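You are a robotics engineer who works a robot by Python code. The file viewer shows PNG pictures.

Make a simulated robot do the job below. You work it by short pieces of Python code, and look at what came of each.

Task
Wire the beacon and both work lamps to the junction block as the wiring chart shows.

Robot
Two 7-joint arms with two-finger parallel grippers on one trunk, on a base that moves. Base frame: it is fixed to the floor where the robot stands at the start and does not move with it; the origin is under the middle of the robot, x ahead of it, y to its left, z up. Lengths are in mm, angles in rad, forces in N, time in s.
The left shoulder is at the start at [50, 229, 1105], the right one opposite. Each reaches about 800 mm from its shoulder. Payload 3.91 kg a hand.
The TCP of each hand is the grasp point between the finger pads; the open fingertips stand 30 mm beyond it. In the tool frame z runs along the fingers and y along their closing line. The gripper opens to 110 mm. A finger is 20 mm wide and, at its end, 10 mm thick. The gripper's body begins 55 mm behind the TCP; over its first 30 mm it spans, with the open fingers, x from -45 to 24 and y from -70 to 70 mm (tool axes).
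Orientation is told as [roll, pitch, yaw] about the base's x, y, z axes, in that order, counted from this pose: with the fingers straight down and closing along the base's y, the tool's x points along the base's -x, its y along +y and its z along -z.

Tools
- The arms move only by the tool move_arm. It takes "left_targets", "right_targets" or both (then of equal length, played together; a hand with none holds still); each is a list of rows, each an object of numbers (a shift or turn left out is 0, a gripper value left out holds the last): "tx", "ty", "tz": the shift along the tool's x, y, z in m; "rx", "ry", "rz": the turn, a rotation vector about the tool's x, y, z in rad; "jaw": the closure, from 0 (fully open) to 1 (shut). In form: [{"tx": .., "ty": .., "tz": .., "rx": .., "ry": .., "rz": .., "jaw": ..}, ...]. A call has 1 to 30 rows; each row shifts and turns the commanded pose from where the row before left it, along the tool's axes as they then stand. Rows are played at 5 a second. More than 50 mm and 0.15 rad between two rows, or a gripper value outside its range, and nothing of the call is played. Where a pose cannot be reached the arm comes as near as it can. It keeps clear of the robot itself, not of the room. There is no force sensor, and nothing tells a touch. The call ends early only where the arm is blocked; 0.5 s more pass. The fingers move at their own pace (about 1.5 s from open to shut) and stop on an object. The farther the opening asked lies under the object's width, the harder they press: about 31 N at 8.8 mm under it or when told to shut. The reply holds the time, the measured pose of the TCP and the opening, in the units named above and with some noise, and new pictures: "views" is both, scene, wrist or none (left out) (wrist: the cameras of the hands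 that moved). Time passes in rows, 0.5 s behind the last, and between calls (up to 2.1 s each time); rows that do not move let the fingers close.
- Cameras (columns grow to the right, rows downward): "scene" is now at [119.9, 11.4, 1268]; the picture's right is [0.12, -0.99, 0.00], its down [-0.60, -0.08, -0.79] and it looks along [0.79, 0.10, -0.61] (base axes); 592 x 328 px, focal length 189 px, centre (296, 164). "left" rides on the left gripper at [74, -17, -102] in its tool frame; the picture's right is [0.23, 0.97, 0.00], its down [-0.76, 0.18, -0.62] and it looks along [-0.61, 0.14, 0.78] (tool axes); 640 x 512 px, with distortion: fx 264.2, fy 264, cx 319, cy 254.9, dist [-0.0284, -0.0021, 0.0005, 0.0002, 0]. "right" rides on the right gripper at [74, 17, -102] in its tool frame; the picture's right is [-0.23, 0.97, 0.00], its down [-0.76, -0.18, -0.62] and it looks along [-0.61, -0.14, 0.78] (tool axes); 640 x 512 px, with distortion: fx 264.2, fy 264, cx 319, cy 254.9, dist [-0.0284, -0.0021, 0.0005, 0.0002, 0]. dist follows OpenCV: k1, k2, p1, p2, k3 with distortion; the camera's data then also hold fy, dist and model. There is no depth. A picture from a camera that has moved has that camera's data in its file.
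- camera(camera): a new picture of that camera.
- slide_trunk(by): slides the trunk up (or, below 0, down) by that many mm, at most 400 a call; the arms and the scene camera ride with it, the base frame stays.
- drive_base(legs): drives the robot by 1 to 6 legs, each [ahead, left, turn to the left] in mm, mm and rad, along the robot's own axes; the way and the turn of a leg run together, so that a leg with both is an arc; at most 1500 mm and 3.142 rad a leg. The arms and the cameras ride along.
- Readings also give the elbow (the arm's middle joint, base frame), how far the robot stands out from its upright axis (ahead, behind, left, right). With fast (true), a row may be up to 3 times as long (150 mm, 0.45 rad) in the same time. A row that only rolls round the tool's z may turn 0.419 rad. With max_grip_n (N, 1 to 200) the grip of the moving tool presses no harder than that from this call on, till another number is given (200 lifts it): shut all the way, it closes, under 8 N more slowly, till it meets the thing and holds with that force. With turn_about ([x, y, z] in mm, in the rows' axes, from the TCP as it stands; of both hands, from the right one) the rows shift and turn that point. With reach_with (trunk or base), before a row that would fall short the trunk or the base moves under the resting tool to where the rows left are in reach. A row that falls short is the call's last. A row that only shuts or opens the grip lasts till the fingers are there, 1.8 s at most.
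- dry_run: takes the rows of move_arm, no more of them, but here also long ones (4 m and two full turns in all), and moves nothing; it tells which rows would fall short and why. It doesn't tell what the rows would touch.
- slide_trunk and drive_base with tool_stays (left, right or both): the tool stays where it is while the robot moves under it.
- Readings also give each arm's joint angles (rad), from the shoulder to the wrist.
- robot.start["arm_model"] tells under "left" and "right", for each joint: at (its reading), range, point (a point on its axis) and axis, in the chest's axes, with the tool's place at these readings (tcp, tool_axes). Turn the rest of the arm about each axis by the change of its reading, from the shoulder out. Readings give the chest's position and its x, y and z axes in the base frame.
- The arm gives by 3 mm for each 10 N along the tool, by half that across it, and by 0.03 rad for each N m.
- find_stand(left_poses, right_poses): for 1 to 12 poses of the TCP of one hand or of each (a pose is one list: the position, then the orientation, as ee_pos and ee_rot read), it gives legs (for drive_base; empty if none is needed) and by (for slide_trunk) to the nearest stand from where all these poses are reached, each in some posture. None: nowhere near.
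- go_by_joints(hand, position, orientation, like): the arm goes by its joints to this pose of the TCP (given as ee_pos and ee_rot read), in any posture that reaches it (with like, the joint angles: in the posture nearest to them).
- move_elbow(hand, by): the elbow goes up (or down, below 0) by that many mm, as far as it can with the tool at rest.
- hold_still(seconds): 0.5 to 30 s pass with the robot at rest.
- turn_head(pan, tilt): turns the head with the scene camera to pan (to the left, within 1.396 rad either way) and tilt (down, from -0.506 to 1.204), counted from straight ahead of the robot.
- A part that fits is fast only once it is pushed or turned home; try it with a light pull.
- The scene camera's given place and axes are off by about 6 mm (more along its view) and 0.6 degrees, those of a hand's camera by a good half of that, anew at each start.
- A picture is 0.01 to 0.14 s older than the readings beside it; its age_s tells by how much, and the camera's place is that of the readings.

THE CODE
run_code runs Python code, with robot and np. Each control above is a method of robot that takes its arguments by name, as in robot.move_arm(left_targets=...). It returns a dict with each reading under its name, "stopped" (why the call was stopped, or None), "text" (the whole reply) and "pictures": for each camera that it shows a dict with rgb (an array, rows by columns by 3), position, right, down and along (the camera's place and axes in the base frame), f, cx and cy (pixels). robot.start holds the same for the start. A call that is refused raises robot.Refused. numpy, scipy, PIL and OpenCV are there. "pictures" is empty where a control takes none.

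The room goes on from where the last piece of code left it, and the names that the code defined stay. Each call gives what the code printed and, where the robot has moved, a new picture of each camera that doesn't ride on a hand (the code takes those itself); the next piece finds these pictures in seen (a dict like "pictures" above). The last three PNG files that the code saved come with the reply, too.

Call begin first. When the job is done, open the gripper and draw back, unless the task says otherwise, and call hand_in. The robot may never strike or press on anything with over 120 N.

Request:
begin()

```text
The code runs in /workdir/runs/start0.
time_s: 0.0
left_ee_pos: [441.0, 357.6, 1149.0]
left_ee_rot: [0.0, 0.0, 0.001]
left_gripper_width: 110.0
left_joint angles: [-0.45, 2.309, 0.661, 1.496, 2.218, -1.682, 0.368]
left_elbow: [158.2, 449.7, 1291.7]
right_ee_pos: [415.0, -22.2, 1129.4]
right_ee_rot: [0.002, 0.0, 0.0]
right_gripper_width: 109.8
right_joint angles: [1.873, 0.255, -1.264, 1.511, -1.279, 1.957, -1.78]
right_elbow: [340.1, -286.2, 1203.5]
trunk travel left (down, up): [-325.0, 178.0]
robot x, y, heading: [-2.6, 0.3, 0.005]
stands out: [487.0, 295.0, 522.0, 354.0]
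chest position: [0.1, -0.4, 1104.3]
chest axes: [[1.0, 0.0, 0.0], [0.0, 1.0, 0.0], [0.0, 0.0, 1.0]]
head pan, tilt: [0.126, 0.653]
at 0 s; pictures: scene
```

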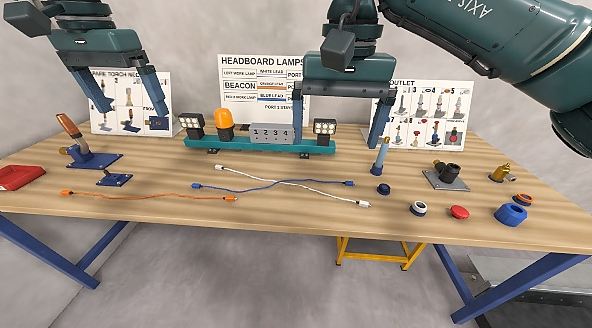

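```python
import json
from PIL import Image
print({k:(v if k not in('pictures',) else list(v.keys())) for k,v in robot.start.items()})
def save(p,name,scale=1):
    im=Image.fromarray(p['rgb'])
    if scale!=1: im=im.resize((int(im.width*scale),int(im.height*scale)),Image.LANCZOS)
    im.save(name)
for c in ['scene','left','right']:
    r=robot.camera(camera=c)
    p=r['pictures'][c]
    print({k:v for k,v in p.items() if k!='rgb'})
    save(p,c+'.png',3 if c=='scene' else 2)
print(r['text'])
```

```text
{'stopped': None, 'text': 'time_s: 0.0\nleft_ee_pos: [441.0, 357.6, 1149.0]\nleft_ee_rot: [0.0, 0.0, 0.001]\nleft_gripper_width: 110.0\nleft_joint angles: [-0.45, 2.309, 0.661, 1.496, 2.218, -1.682, 0.368]\nleft_elbow: [158.2, 449.7, 1291.7]\nright_ee_pos: [415.0, -22.2, 1129.4]\nright_ee_rot: [0.002, 0.0, 0.0]\nright_gripper_width: 109.8\nright_joint angles: [1.873, 0.255, -1.264, 1.511, -1.279, 1.957, -1.78]\nright_elbow: [340.1, -286.2, 1203.5]\ntrunk travel left (down, up): [-325.0, 178.0]\nrobot x, y, heading: [-2.6, 0.3, 0.005]\nstands out: [487.0, 295.0, 522.0, 354.0]\nchest position: [0.1, -0.4, 1104.3]\nchest axes: [[1.0, 0.0, 0.0], [0.0, 1.0, 0.0], [0.0, 0.0, 1.0]]\nhead pan, tilt: [0.126, 0.653]', 'time_s': 0.0, 'left_ee_pos': [441.0, 357.6, 1149.0], 'left_ee_rot': [0.0, 0.0, 0.001], 'left_gripper_width': 110.0, 'left_joint angles': [-0.45, 2.309, 0.661, 1.496, 2.218, -1.682, 0.368], 'left_elbow': [158.2, 449.7, 1291.7], 'right_ee_pos': [415.0, -22.2, 1129.4], 'right_ee_rot': [0.002, 0.0, 0.0], 'right_gripper_width': 109.8, 'right_joint angles': [1.873, 0.255, -1.264, 1.511, -1.279, 1.957, -1.78], 'right_elbow': [340.1, -286.2, 1203.5], 'trunk travel left (down, up)': [-325.0, 178.0], 'robot x, y, heading': [-2.6, 0.3, 0.005], 'stands out': [487.0, 295.0, 522.0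, 354.0], 'chest position': [0.1, -0.4, 1104.3], 'chest axes': [[1.0, 0.0, 0.0], [0.0, 1.0, 0.0], [0.0, 0.0, 1.0]], 'head pan, tilt': [0.126, 0.653], 'pictures': ['scene', 'right', 'left'], 'arm_model': {'left': {'at': [-0.45099, 2.30942, 0.662, 1.49575, 2.21831, -1.68162, 0.36774], 'range': [[-1.15192, 2.96706], [-0.40143, 2.56563], [-2.56563, 2.56563], [0.03491, 2.51327], [-2.86234, 2.86234], [-2.00713, 2.00713], [-3.00197, 3.00197]], 'point': [[50.0, 164.6, 0.0], [50.0, 229.0, 0.0], [77.3, 297.8, 56.4], [159.1, 449.9, 189.2], [252.6, 431.0, 211.8], [441.8, 358.1, 234.3], [441.8, 358.1, 179.3]], 'axis': [[0.0, -1.0, 0.0], [0.9, 0.0, -0.4358], [-0.2934, -0.7394, -0.606], [0.2991, 0.531, -0.7928], [-0.9274, 0.3572, -0.1107], [-0.3595, -0.9332, 0.0003], [0.0001, 0.0003, 1.0]], 'slides': [False, False, False, False, False, False, False], 'tcp': [441.8, 358.1, 44.3], 'tool_axes': [[-1.0, -0.0001, 0.0001], [-0.0001, 1.0, -0.0003], [-0.0001, -0.0003, -1.0]]}, 'right': {'at': [1.87309, 0.25429, -1.26309, 1.51111, -1.2795, 1.95651, -1.78093], 'range': [[-1.15192, 2.96706], [-0.40143, 2.56563], [-2.56563, 2.56563], [0.03491, 2.51327], [-2.86234, 2.86234], [-2.00713, 2.00713], [-3.00197, 3.00197]], 'point': [[50.0, -164.6, 0.0], [50.0, -229.0, 0.0], [135.9, -252.4, 26.8], [339.2, -288.5, 96.5], [376.1, -207.7, 138.0], [415.6, -22.9, 214.9], [415.6, -22.9, 159.9]], 'axis': [[0.0, -1.0, 0.0], [0.2977, 0.0, -0.9547], [0.924, -0.2516, 0.2881], [-0.3564, -0.2931, 0.8872], [0.1936, 0.9058, 0.377], [-0.9779, 0.209, -0.0001], [0.0003, 0.0009, -1.0]], 'slides': [False, False, False, False, False, False, False], 'tcp': [415.6, -22.8, 24.9], 'tool_axes': [[-1.0, 0.0004, -0.0002], [0.0004, 1.0, 0.0009], [0.0003, 0.0009, -1.0]]}}}
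{'position': array([ 119.9,   11.4, 1268. ]), 'right': array([ 0.1246, -0.9922,  0.    ]), 'down': array([-0.602 , -0.0756, -0.7949]), 'along': array([ 0.7887,  0.099 , -0.6068]), 'f': 189.2, 'cx': 296.0, 'cy': 164.0, 'age_s': 0.048}
{'position': array([ 367. ,  341. , 1252.4]), 'right': array([-0.2282,  0.9736, -0.0012]), 'down': array([0.7614, 0.1792, 0.623 ]), 'along': array([ 0.6067,  0.1413, -0.7822]), 'f': 264.2, 'cx': 319.0, 'cy': 254.9, 'fy': 264.0, 'dist': array([-0.0284, -0.0021,  0.0005,  0.0002,  0.    ]), 'model': 'radial', 'age_s': 0.05}
{'position': array([ 340.4,   -5.2, 1233.2]), 'right': array([0.2273, 0.9739, 0.001 ]), 'down': array([ 0.7613, -0.1784,  0.6233]), 'along': array([ 0.6072, -0.1409, -0.7819]), 'f': 264.2, 'cx': 319.0, 'cy': 254.9, 'fy': 264.0, 'dist': array([-0.0284, -0.0021,  0.0005,  0.0002,  0.    ]), 'model': 'radial', 'age_s': 0.029}
taken
at 0 s; pictures: scene.png, left.png, right.png
```

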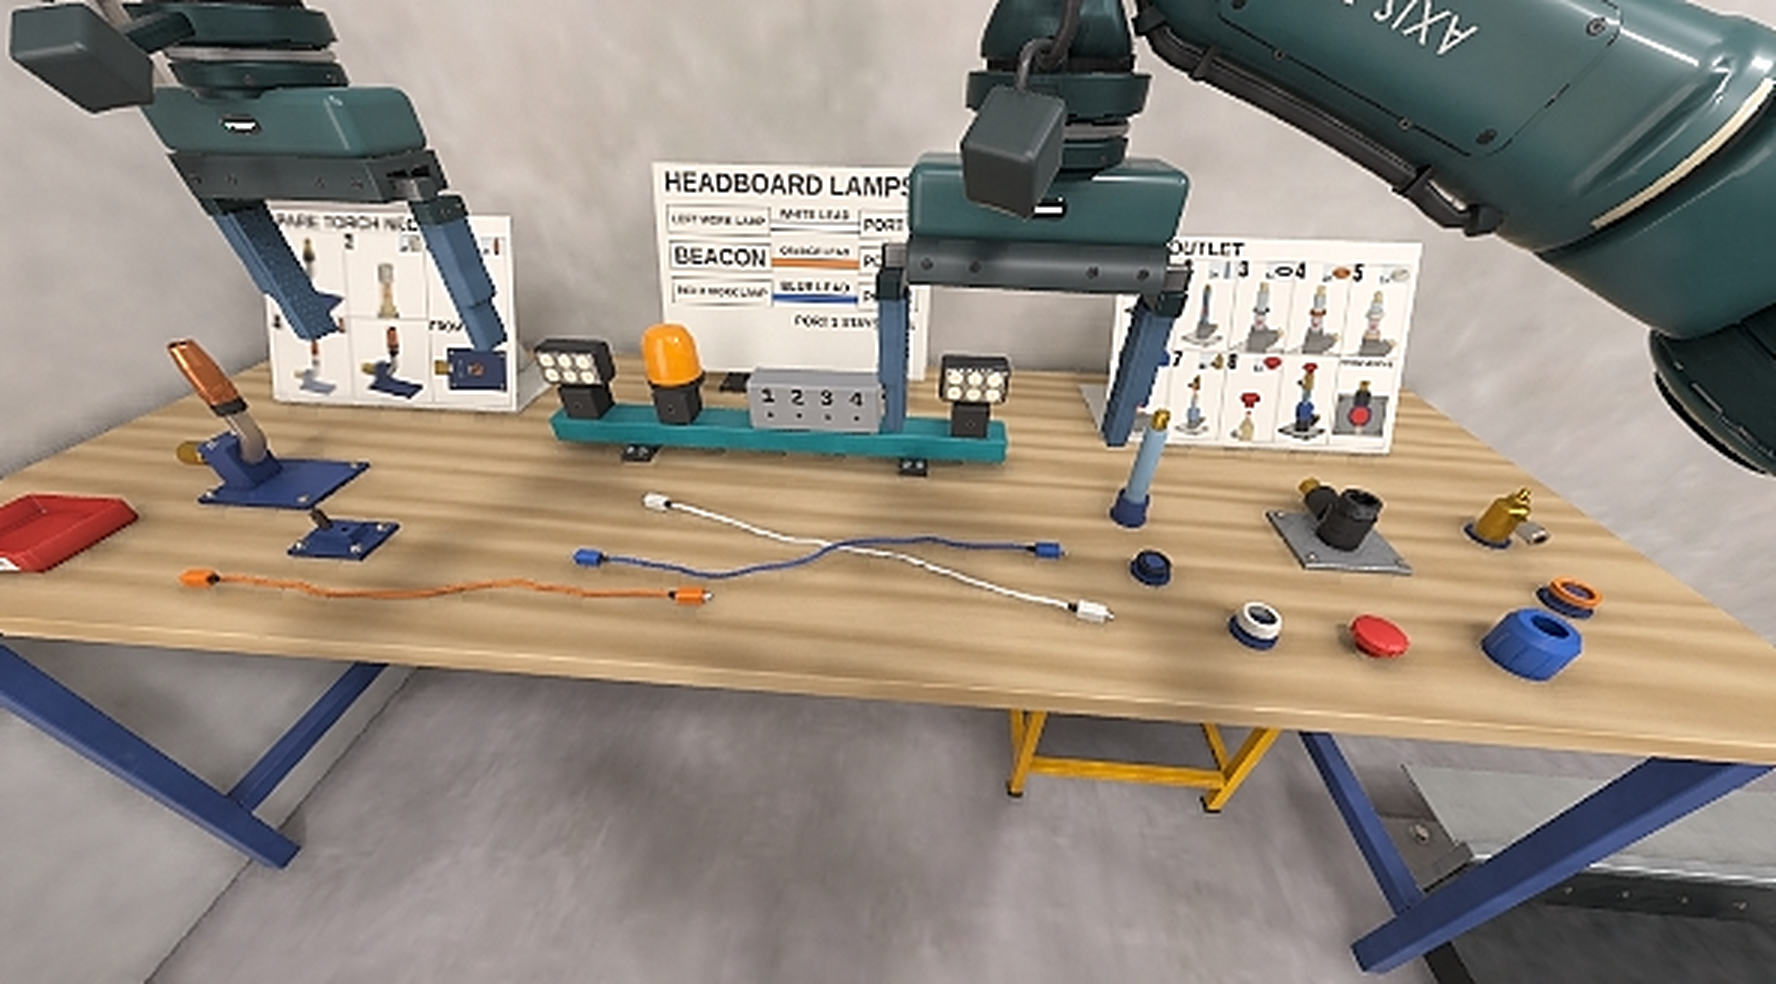

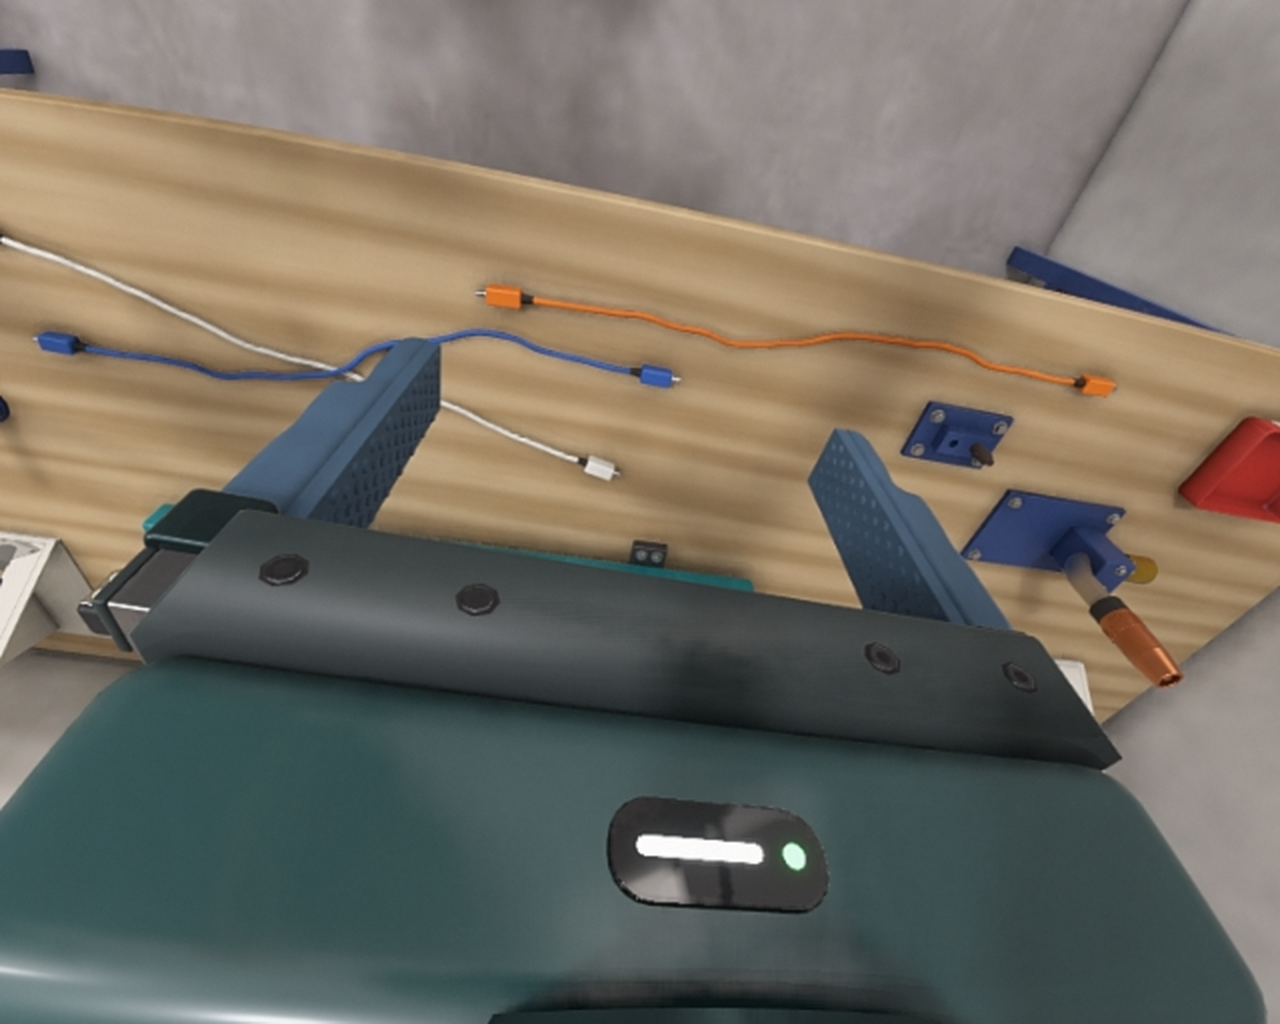

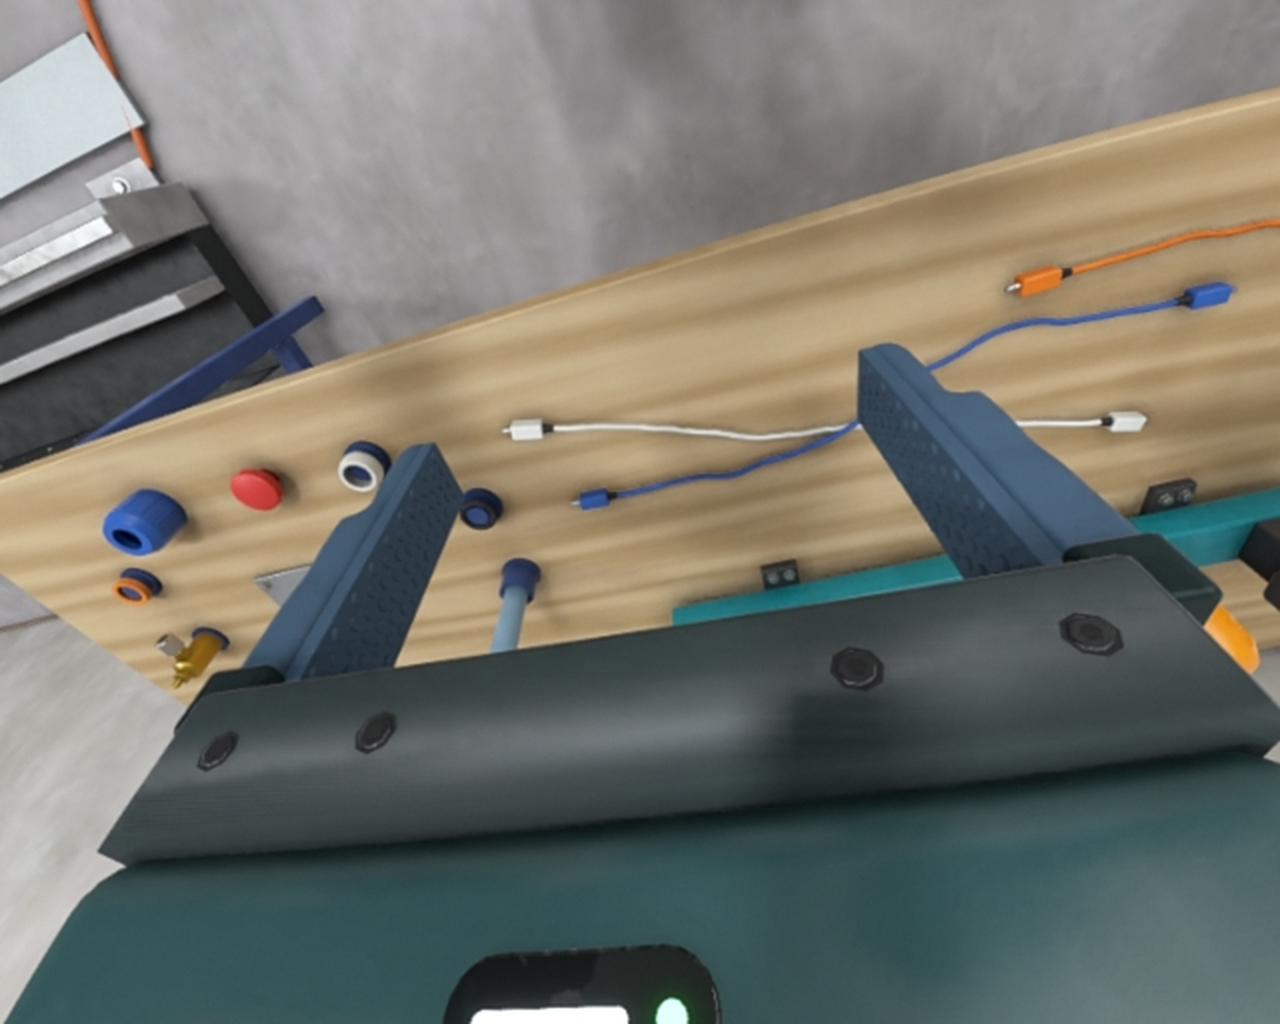

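```python
import cv2
from scipy.spatial.transform import Rotation as Rot
np.set_printoptions(precision=2,suppress=True,linewidth=150)
R0=np.diag([-1.,1,-1])
def Rrpy(rpy): return Rot.from_euler('xyz',rpy).as_matrix()@R0
def rpyR(R): return Rot.from_matrix(R@R0.T).as_euler('xyz')
def ray(p,u,v):
    if 'dist' in p:
        K=np.array([[p['f'],0,p['cx']],[0,p['fy'],p['cy']],[0,0,1]])
        x,y=cv2.undistortPoints(np.array([[[u,v]]],float),K,np.array(p['dist'],float))[0,0]
    else:
        x=(u-p['cx'])/p['f'];y=(v-p['cy'])/p['f']
    d=np.array(p['along'])+x*np.array(p['right'])+y*np.array(p['down'])
    return np.array(p['position'],float),d/np.linalg.norm(d)
def proj(p,X):
    X=np.atleast_2d(np.array(X,float))-p['position']
    c=np.stack([X@p['right'],X@p['down'],X@p['along']],1)
    if 'dist' in p:
        K=np.array([[p['f'],0,p['cx']],[0,p['fy'],p['cy']],[0,0,1]])
        return cv2.projectPoints(c,np.zeros(3),np.zeros(3),K,np.array(p['dist'],float))[0][:,0]
    return c[:,:2]/c[:,2:]*p['f']+[p['cx'],p['cy']]
def tri(obs):
    A=np.zeros((3,3));b=np.zeros(3);rs=[]
    for p,u,v in obs:
        o,d=ray(p,u,v);M=np.eye(3)-np.outer(d,d);A+=M;b+=M@o;rs.append((o,d))
    X=np.linalg.solve(A,b)
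    return X,[round(float(np.linalg.norm(np.cross(X-o,d))),1) for o,d in rs]
def onz(p,u,v,z):
    o,d=ray(p,u,v);return o+d*(z-o[2])/d[2]
def onplane(p,u,v,P,n):
    o,d=ray(p,u,v);n=np.array(n,float);return o+d*((np.array(P)-o)@n)/(d@n)
P0={c:robot.camera(camera=c)['pictures'][c] for c in ['scene','left','right']}
S,L,Rr=P0['scene'],P0['left'],P0['right']
print('orange R',tri([(S,691/3,597/3),(L,503/2,296/2),(Rr,1038/2,281/2)]))
print('blue L',tri([(S,587/3,557/3),(L,657/2,376/2),(Rr,1208/2,295/2)]))
print('blue R',tri([(S,1047/3,549/3),(L,58/2,343/2),(Rr,594/2,499/2)]))
print('white L',tri([(S,655/3,501/3),(L,600/2,467/2),(Rr,1127/2,421/2)]))
print('white R',tri([(S,1092/3,612/3),(Rr,527/2,429/2)]))
print('orange L',tri([(S,197/3,577/3),(L,1097/2,385/2)]))
print('foot L',tri([(S,640/3,453/3),(L,649/2,553/2),(Rr,1170/2,495/2)]))
print('foot R',tri([(S,913/3,467/3),(Rr,780/2,574/2)]))
```

```text
orange R (array([512.83, 268.52, 813.33]), [9.2, 6.2, 3.9])
blue L (array([550.38, 405.76, 817.68]), [8.8, 5.7, 3.6])
blue R (array([ 640.33, -118.93,  809.67]), [8.5, 4.1, 4.7])
white L (array([655.9 , 374.05, 820.12]), [8.4, 4.2, 4.8])
white R (array([ 570.54, -167.04,  775.12]), [4.2, 4.2])
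orange L (array([460.42, 794.24, 822.64]), [10.2, 10.2])
foot L (array([759.91, 448.2 , 818.61]), [6.6, 2.9, 4.7])
foot R (array([858.39,  63.39, 753.23]), [0.8, 0.8])
at 0 s; pictures: none, as the robot has not moved
```

```python
print('orange R',tri([(L,503/2,296/2),(Rr,1038/2,281/2)]))
print('blue L',tri([(L,657/2,376/2),(Rr,1208/2,295/2)]))
print('blue R',tri([(L,58/2,343/2),(Rr,594/2,499/2)]))
print('white L',tri([(L,600/2,467/2),(Rr,1127/2,421/2)]))
print('foot L',tri([(L,649/2,553/2),(Rr,1170/2,495/2)]))
print('foot R',onz(Rr,780/2,574/2,820))
ST={'r':robot.start}
def upd(r):
    if 'left_ee_pos' in r: ST['r']=r
    return r
def meas(h):
    r=ST['r'];return np.array(r[h+'_ee_pos'],float),Rrpy(r[h+'_ee_rot'])
CMD={h:meas(h) for h in ['left','right']}
def rows_to(p0,Ra,p1,Rb,step=30,rstep=0.1,nmin=1):
    rv=Rot.from_matrix(Ra.T@Rb).as_rotvec()
    n=max(nmin,int(np.ceil(np.linalg.norm(p1-p0)/step-1e-9)),int(np.ceil(np.linalg.norm(rv)/rstep-1e-9)))
    rows=[];R=Ra.copy()
    for i in range(n):
        t=R.T@(p1-p0)/n/1000;d=rv/n
        rows.append(dict(tx=float(t[0]),ty=float(t[1]),tz=float(t[2]),rx=float(d[0]),ry=float(d[1]),rz=float(d[2])))
        R=R@Rot.from_rotvec(d).as_matrix()
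    return rows
def status(h):
    r=ST['r'];p,R=meas(h)
    e=p-CMD[h][0];er=Rot.from_matrix(R@CMD[h][1].T).as_rotvec()
    print(h,'t',r['time_s'],'pos',p,'rpy',r[h+'_ee_rot'],'w',r[h+'_gripper_width'],'err',e,'mrad',(er*1000).round(0),'stop',r['stopped'])
def goto(h,p=None,R=None,step=30,rstep=0.1,jaw=None,quiet=False,**kw):
    p0,Ra=CMD[h]
    p=p0 if p is None else np.array(p,float);R=Ra if R is None else R
    rows=rows_to(p0,Ra,p,R,step,rstep)
    if jaw is not None: rows[0]['jaw']=float(jaw)
    for i in range(0,len(rows),30):
        r=upd(robot.move_arm(**{h+'_targets':rows[i:i+30]},**kw))
        if r['stopped']: 
            print('STOPPED',r['text']);CMD[h]=meas(h);return r
    CMD[h]=(p,R)
    if not quiet: status(h)
    return r
def dry(h,p,R):
    rows=rows_to(*CMD[h],np.array(p,float),R,200,0.5)
    print(robot.dry_run(**{h+'_targets':rows})['text'])
def cam(c): return robot.camera(camera=c)['pictures'][c]
r=goto('right',[400,-250,1150])
print(r['text'])
r=upd(robot.turn_head(pan=0.25,tilt=0.4))
S1=r['pictures']['scene']
Image.fromarray(S1['rgb']).crop((180,60,420,260)).resize((1440,1200),Image.LANCZOS).save('a.png')
```

```text
orange R (array([514.27, 265.11, 820.99]), [0.4, 0.4])
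blue L (array([551.73, 400.75, 823.05]), [0.2, 0.2])
blue R (array([ 641.3 , -120.08,  814.42]), [0.7, 0.7])
white L (array([656.87, 370.08, 824.47]), [1.1, 1.1])
foot L (array([759.7 , 444.65, 822.7 ]), [1.8, 1.8])
foot R [786.08  53.16 820.  ]
right t 2.1 pos [ 400.2 -250.9 1150.5] rpy [0.004, -0.002, 0.0] w 109.8 err [ 0.2 -0.9  0.5] mrad [ 2. -2.  0.] stop None
time_s: 2.1
left_ee_pos: [441.0, 357.7, 1149.1]
left_ee_rot: [0.0, 0.0, 0.001]
left_gripper_width: 110.0
left_joint angles: [-0.45, 2.311, 0.663, 1.494, 2.22, -1.684, 0.367]
left_elbow: [158.2, 449.7, 1291.7]
right_ee_pos: [400.2, -250.9, 1150.5]
right_ee_rot: [0.004, -0.002, 0.0]
right_gripper_width: 109.8
right_joint angles: [2.264, 0.904, -1.7, 1.745, -1.065, 1.897, -2.243]
right_elbow: [210.9, -460.9, 1237.4]
right joints allow a turn about the tool's z of: [5.585, -0.698]
trunk travel left (down, up): [-325.0, 178.0]
robot x, y, heading: [-2.6, 0.3, 0.005]
stands out: [487.0, 295.0, 522.0, 526.0]
chest position: [-0.0, 0.4, 1102.9]
chest axes: [[1.0, 0.0, 0.0], [0.0, 1.0, -0.0001], [0.0, 0.0001, 1.0]]
head pan, tilt: [0.126, 0.653]
at 3 s; pictures: scene, a.png
```

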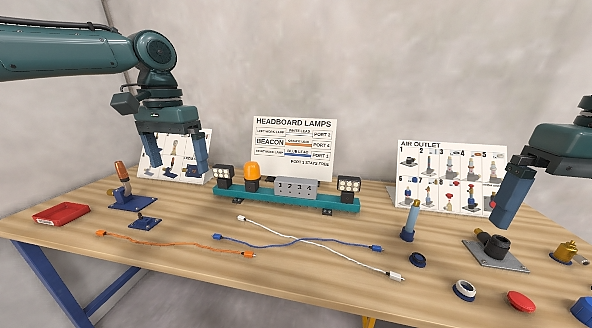

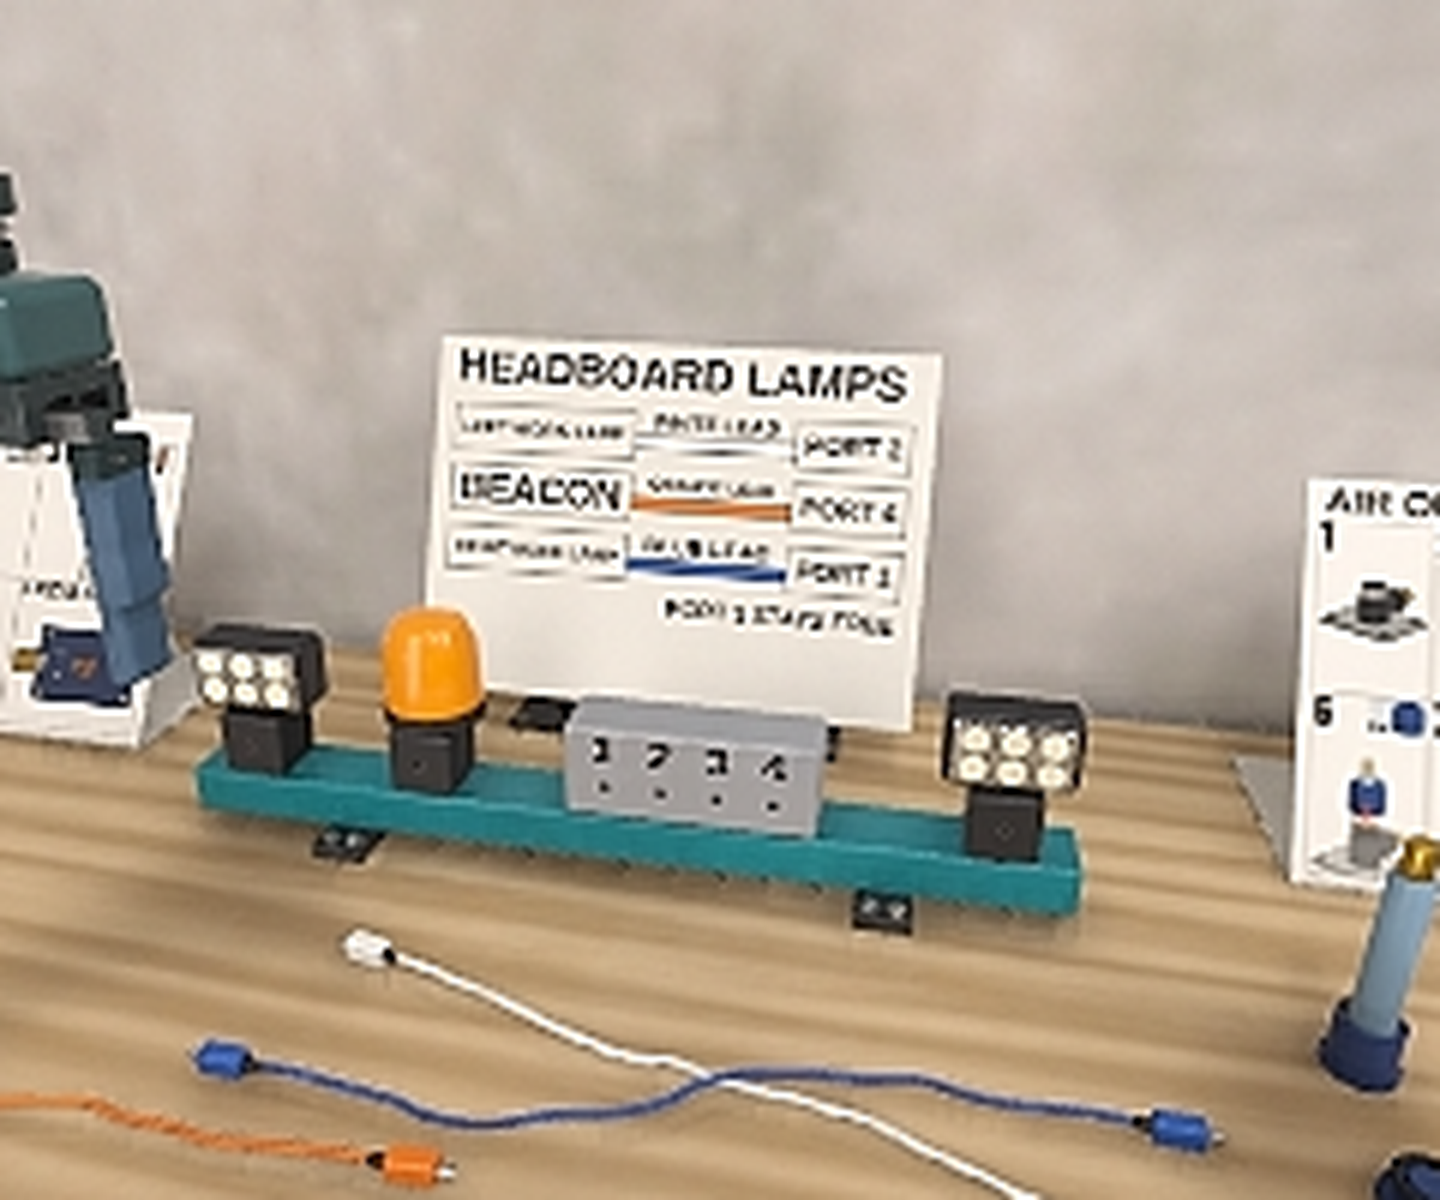

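```python
for u,v in [(0,90),(640,197),(1270,345)]: print(onz(L,u/2,v/2,815))
for u,v in [(200,402),(700,245),(1270,90)]: print(onz(Rr,u/2,v/2,815))
def Rt(yaw,tilt):
    # yaw: heading of the tool's -x (plug direction); tilt: fingers lean forward along heading
    return Rot.from_euler('z',yaw).as_matrix()@Rot.from_euler('y',-tilt).as_matrix()@R0
print(Rt(0,0.6), rpyR(Rt(0,0.6)))
def pose(p,R): return [float(x) for x in p]+[float(x) for x in rpyR(R)]
print(robot.find_stand(left_poses=[pose([770,520,890],Rt(0,0.6)),pose([770,260,890],Rt(0,0.6))],right_poses=[pose([780,0,890],Rt(0,0.6)),pose([770,260,890],Rt(0,0.6))])['text'])
r=upd(robot.turn_head(pan=0.0,tilt=1.2))
save(r['pictures']['scene'],'a.png',2)
```

```text
[448.01 -89.05 815.  ]
[423.62 355.22 815.  ]
[396.2  921.24 815.  ]
[ 457.05 -431.22  815.  ]
[435.31  19.39 815.  ]
[417.17 400.82 815.  ]
[[-0.83  0.    0.56]
 [ 0.    1.    0.  ]
 [-0.56  0.   -0.83]] [ 0.  -0.6  0. ]
legs: [[225.0, 225.0, 0.0]]
by: 0.0
at 5 s; pictures: scene, a.png
```

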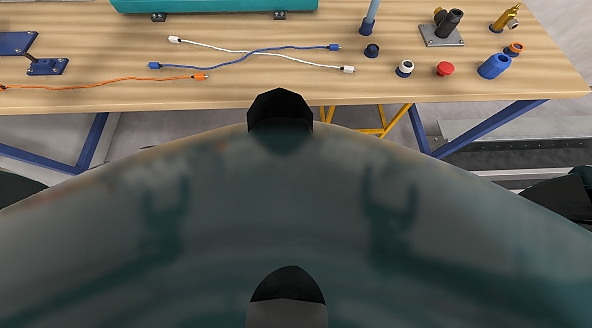

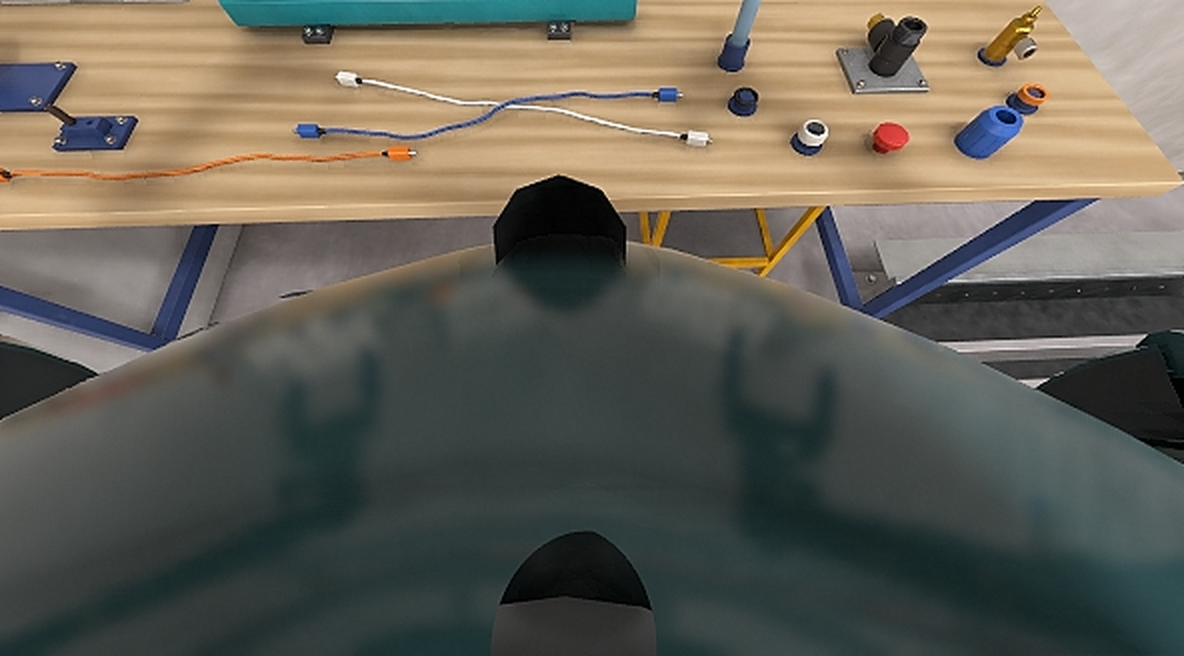

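```python
upd(robot.turn_head(pan=0.0,tilt=0.65))
r=upd(robot.drive_base(legs=[[0,250,0],[110,0,0]]))
print(r['text'])
CMD={h:meas(h) for h in ['left','right']}
save(r['pictures']['scene'],'a.png',3)
```

```text
time_s: 10.1
left_ee_pos: [551.8, 610.7, 1148.5]
left_ee_rot: [0.0, 0.0, 0.003]
left_gripper_width: 110.0
left_joint angles: [-0.45, 2.311, 0.663, 1.494, 2.218, -1.682, 0.367]
left_elbow: [270.1, 700.1, 1291.8]
right_ee_pos: [510.2, 1.0, 1150.8]
right_ee_rot: [0.0, 0.0, 0.002]
right_gripper_width: 109.8
right_joint angles: [2.264, 0.904, -1.7, 1.745, -1.065, 1.899, -2.243]
right_elbow: [321.8, -209.2, 1234.5]
trunk travel left (down, up): [-324.0, 179.0]
robot x, y, heading: [112.1, 251.3, 0.002]
stands out: [487.0, 295.0, 521.0, 526.0]
chest position: [111.3, 251.7, 1104.6]
chest axes: [[1.0, 0.0017, -0.0004], [-0.0017, 1.0, 0.0], [0.0004, 0.0, 1.0]]
head pan, tilt: [0.0, 0.649]
at 10 s; pictures: scene, a.png
```

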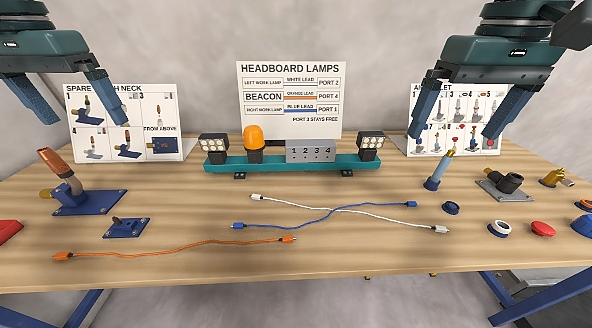

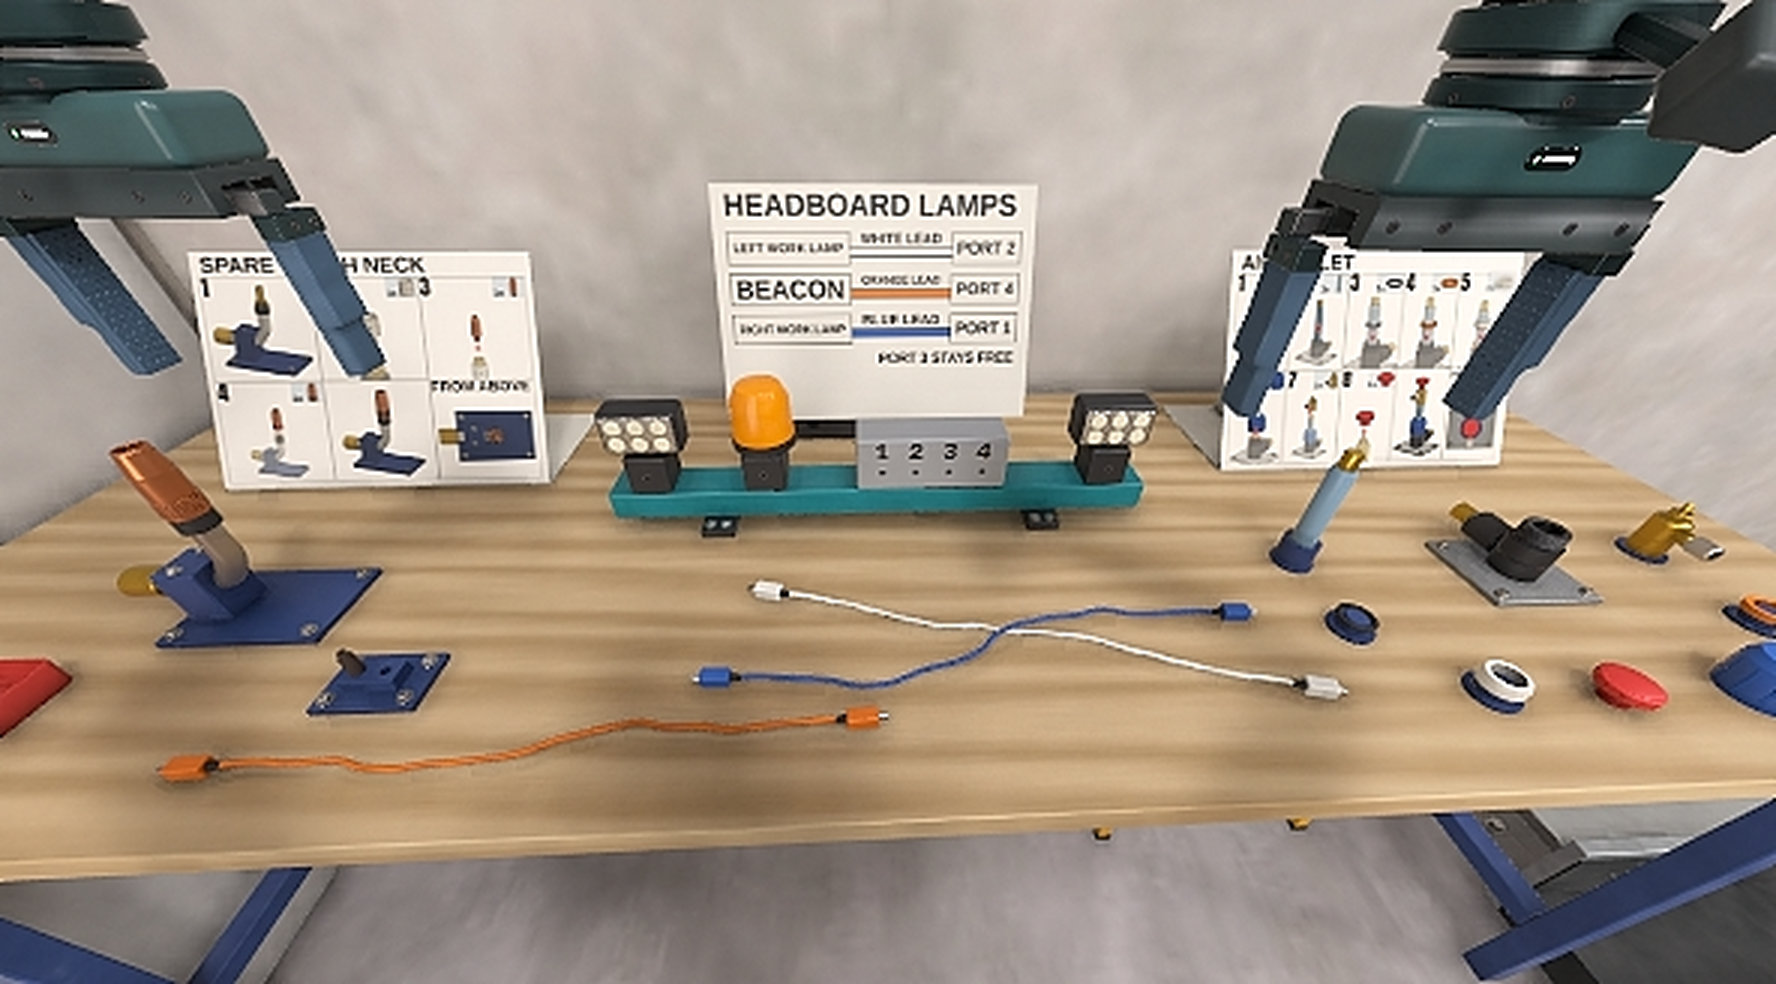

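```python
dry('right',[660,170,950],Rt(0,0.7))
r=goto('right',[660,170,950],Rt(0,0.7))
print(r['text'])
A1=cam('right')
def show(p,name,box=None,scale=2,flip=False):
    im=Image.fromarray(p['rgb'])
    if box is not None: im=im.crop(box)
    im=im.resize((int(im.width*scale),int(im.height*scale)),Image.BICUBIC)
    if flip: im=im.rotate(180)
    im.save(name)
show(A1,'a.png')
```

```text
every row is in reach
right t 12.8 pos [661.3 170.1 950. ] rpy [0.0, -0.7, 0.002] w 109.8 err [1.3 0.1 0. ] mrad [-0.  0.  2.] stop None
time_s: 12.8
left_ee_pos: [551.9, 610.6, 1148.9]
left_ee_rot: [0.0, 0.0, 0.003]
left_gripper_width: 110.0
left_joint angles: [-0.45, 2.311, 0.663, 1.494, 2.22, -1.682, 0.367]
left_elbow: [270.1, 700.1, 1291.8]
right_ee_pos: [661.3, 170.1, 950.0]
right_ee_rot: [0.0, -0.7, 0.002]
right_gripper_width: 109.8
right_joint angles: [1.852, 0.469, -1.937, 1.819, -2.11, 1.166, -1.607]
right_elbow: [437.2, -100.5, 1176.7]
right joints allow a turn about the tool's z of: [5.236, -1.571]
trunk travel left (down, up): [-324.0, 179.0]
robot x, y, heading: [112.6, 251.2, 0.002]
stands out: [578.0, 295.0, 521.0, 417.0]
chest position: [111.5, 251.6, 1104.6]
chest axes: [[1.0, 0.0017, 0.0001], [-0.0017, 1.0, 0.0], [-0.0001, 0.0, 1.0]]
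head pan, tilt: [0.0, 0.649]
at 13 s; pictures: scene, a.png
```

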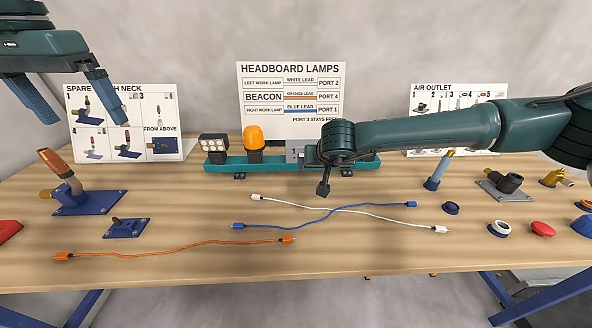

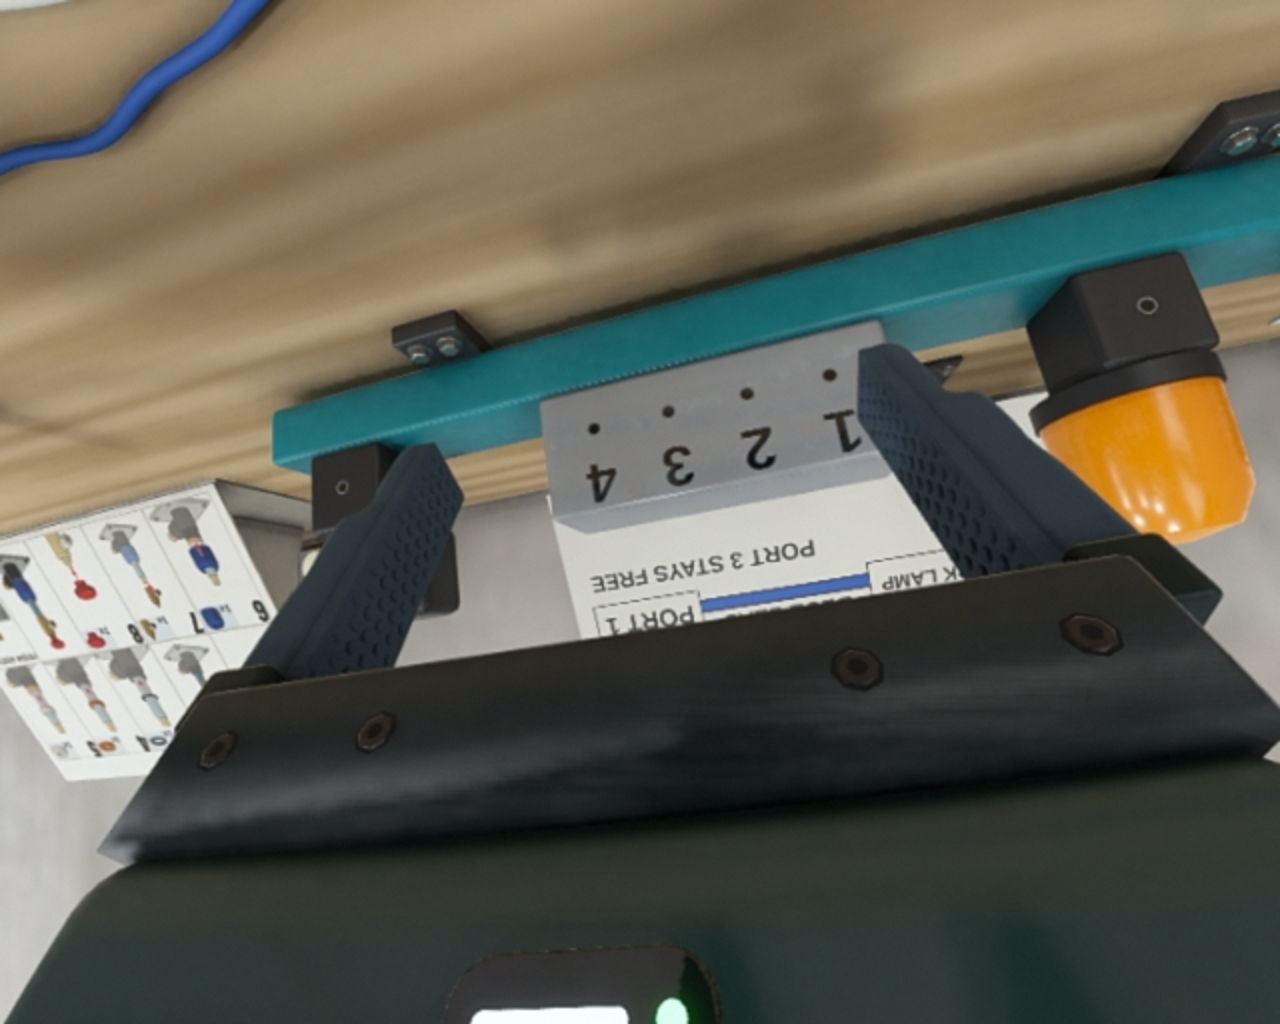

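```python
VW={'left':[],'right':[]}
def snap(h):
    p=cam(h);p=dict(p);p['tcp']=meas(h);p['cmd']=CMD[h];VW[h].append(p);return p
A1['tcp']=meas('right');A1['cmd']=CMD['right'];VW['right'].append(A1)
goto('right',[680,60,940],Rt(0,0.7));A2=snap('right');show(A2,'a.png')
goto('right',[690,130,1000],Rt(0,0.35));A3=snap('right');show(A3,'b.png')
r=robot.camera(camera='right');print(r.keys())
```

```text
right t 14.1 pos [680.6  61.1 939.6] rpy [-0.001, -0.696, 0.001] w 109.8 err [ 0.6  1.1 -0.4] mrad [-1.  4.  0.] stop None
right t 15.3 pos [ 690.2  130.1 1000.2] rpy [-0.001, -0.347, -0.001] w 109.8 err [0.2 0.1 0.2] mrad [-1.  3. -1.] stop None
dict_keys(['stopped', 'text', 'taken', 'pictures'])
at 15 s; pictures: scene, a.png, b.png
```

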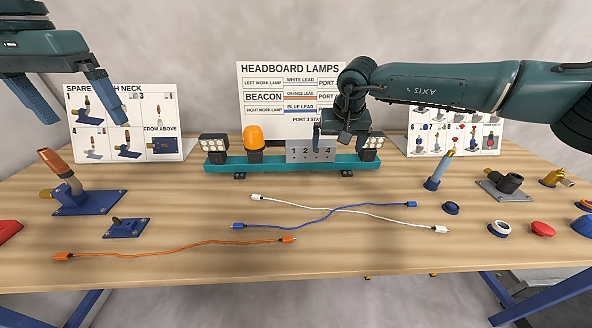

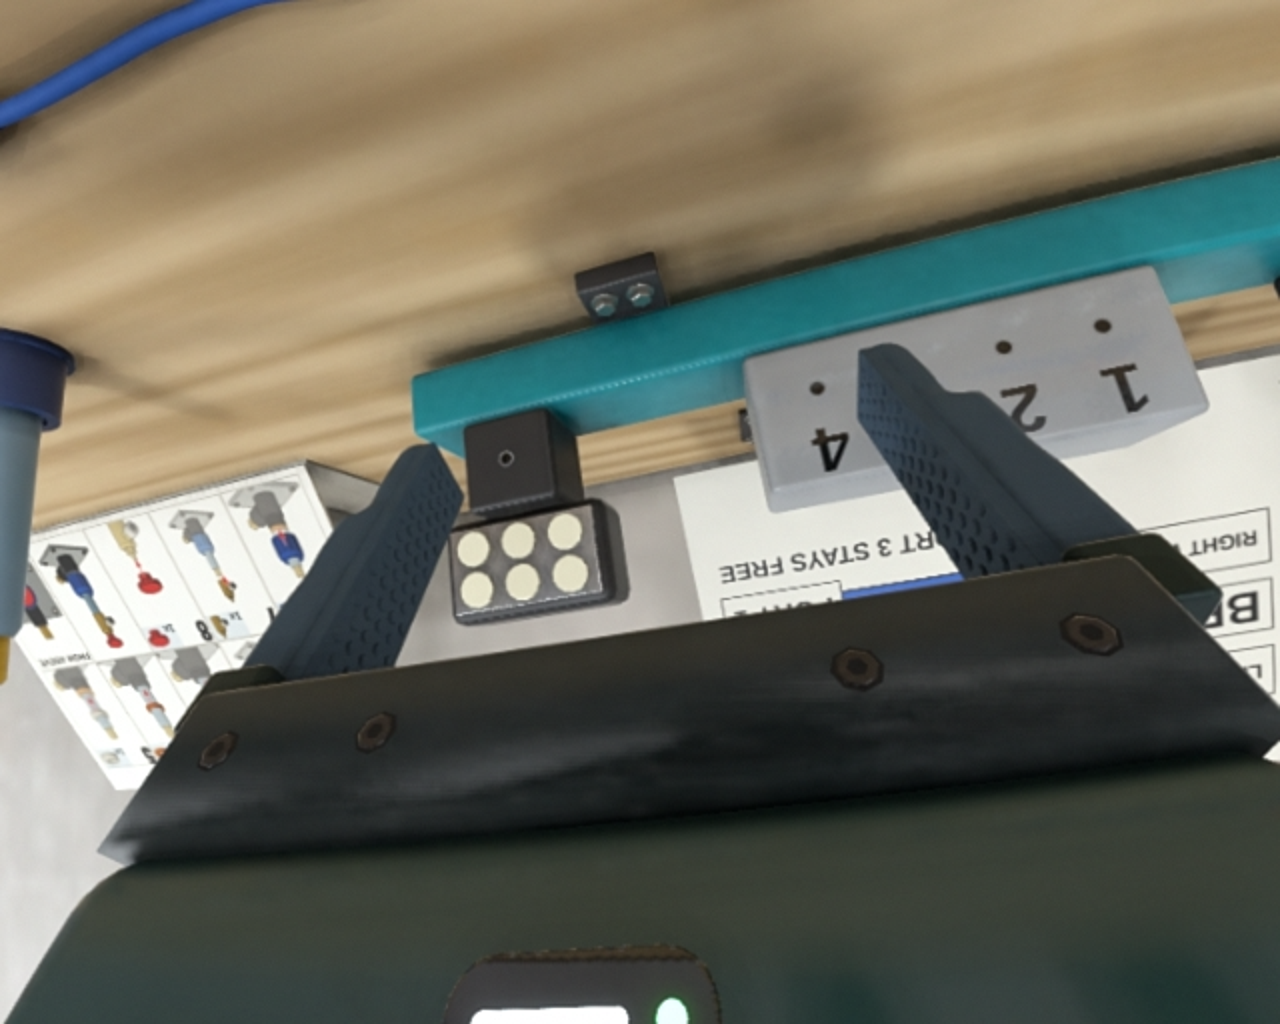

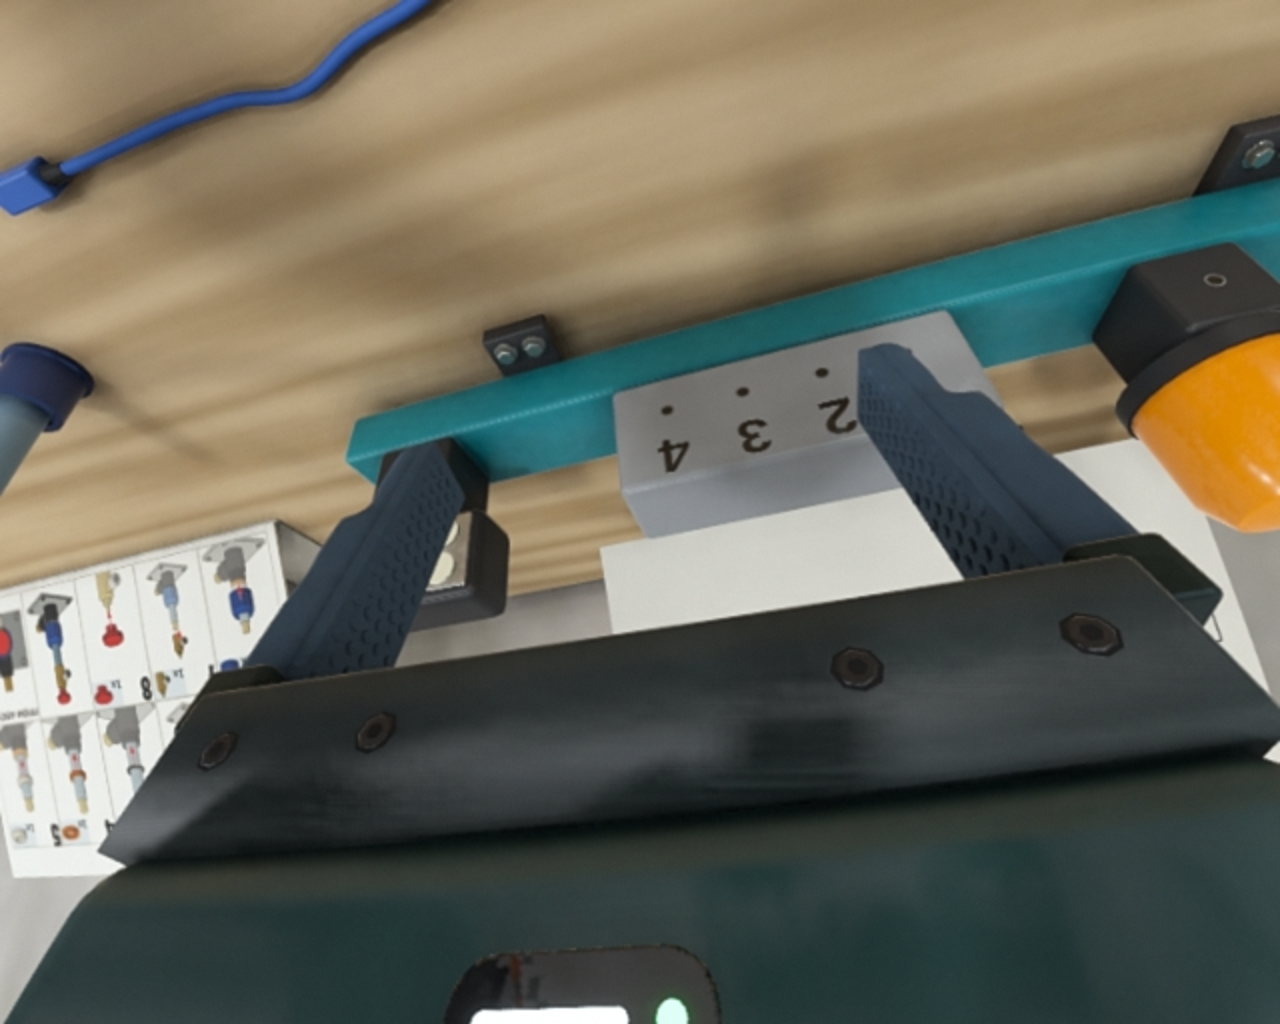

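```python
def h2(p,u,v): return (p,(u+.5)/2-.5,(v+.5)/2-.5)
LM={}
def T(n,*o):
    X,e=tri([h2(*a) for a in o]);print(n,X,e);return X
LM['p1']=T('p1',(A1,829,375),(A2,1102,325))
LM['p2']=T('p2',(A1,747,393),(A2,1003,346),(A3,821,372))
LM['p3']=T('p3',(A1,668,411),(A3,742,391))
LM['p4']=T('p4',(A1,594,428),(A2,817,387),(A3,667,410))
LM['rl']=T('rl',(A1,342,487),(A2,506,457))
LM['be']=T('be',(A1,1147,305),(A3,1214,280))
T('block bottom R',(A1,540,402),(A2,744,360),(A3,614,394))
T('block top R',(A1,553,515),(A2,768,490),(A3,622,488))
T('block bottom L',(A1,880,322),(A2,1153,268),(A3,946,311))
T('bar bottom R',(A1,275,412),(A2,415,377),(A3,357,420))
T('bolt',(A1,419,355),(A2,604,305),(A3,505,355))
for p in [A1,A2,A3]:
    pp,R=p['tcp'];print(R.T@(p['position']-pp),R.T@p['right'],R.T@p['down'],R.T@p['along'])
```

```text
p1 [791.05 253.26 878.44] [0.5, 0.5]
p2 [793.84 213.37 878.12] [0.4, 0.6, 0.4]
p3 [795.29 172.79 878.84] [0.1, 0.1]
p4 [797.2  132.97 878.79] [0.3, 0.8, 0.5]
rl [799.7  -19.89 881.16] [0.5, 0.5]
be [785.58 394.97 877.84] [0.2, 0.2]
block bottom R [800.44 104.06 856.16] [0.2, 0.3, 0.1]
block top R [802.35 103.58 920.28] [0.1, 0.6, 0.7]
block bottom L [792.02 282.57 856.23] [0.6, 0.2, 0.5]
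bar bottom R [808.35 -73.38 819.82] [0.6, 0.7, 0.7]
bolt [785.27  42.58 819.98] [0.4, 0.6, 0.4]
[  72.05   17.84 -103.31] [-0.23  0.97  0.  ] [-0.76 -0.18 -0.62] [-0.61 -0.14  0.78]
[  72.07   16.32 -102.45] [-0.23  0.97 -0.  ] [-0.76 -0.18 -0.62] [-0.61 -0.14  0.78]
[  73.52   17.69 -102.  ] [-0.23  0.97 -0.  ] [-0.76 -0.18 -0.62] [-0.61 -0.14  0.78]
at 15 s; pictures: none, as the robot has not moved
```

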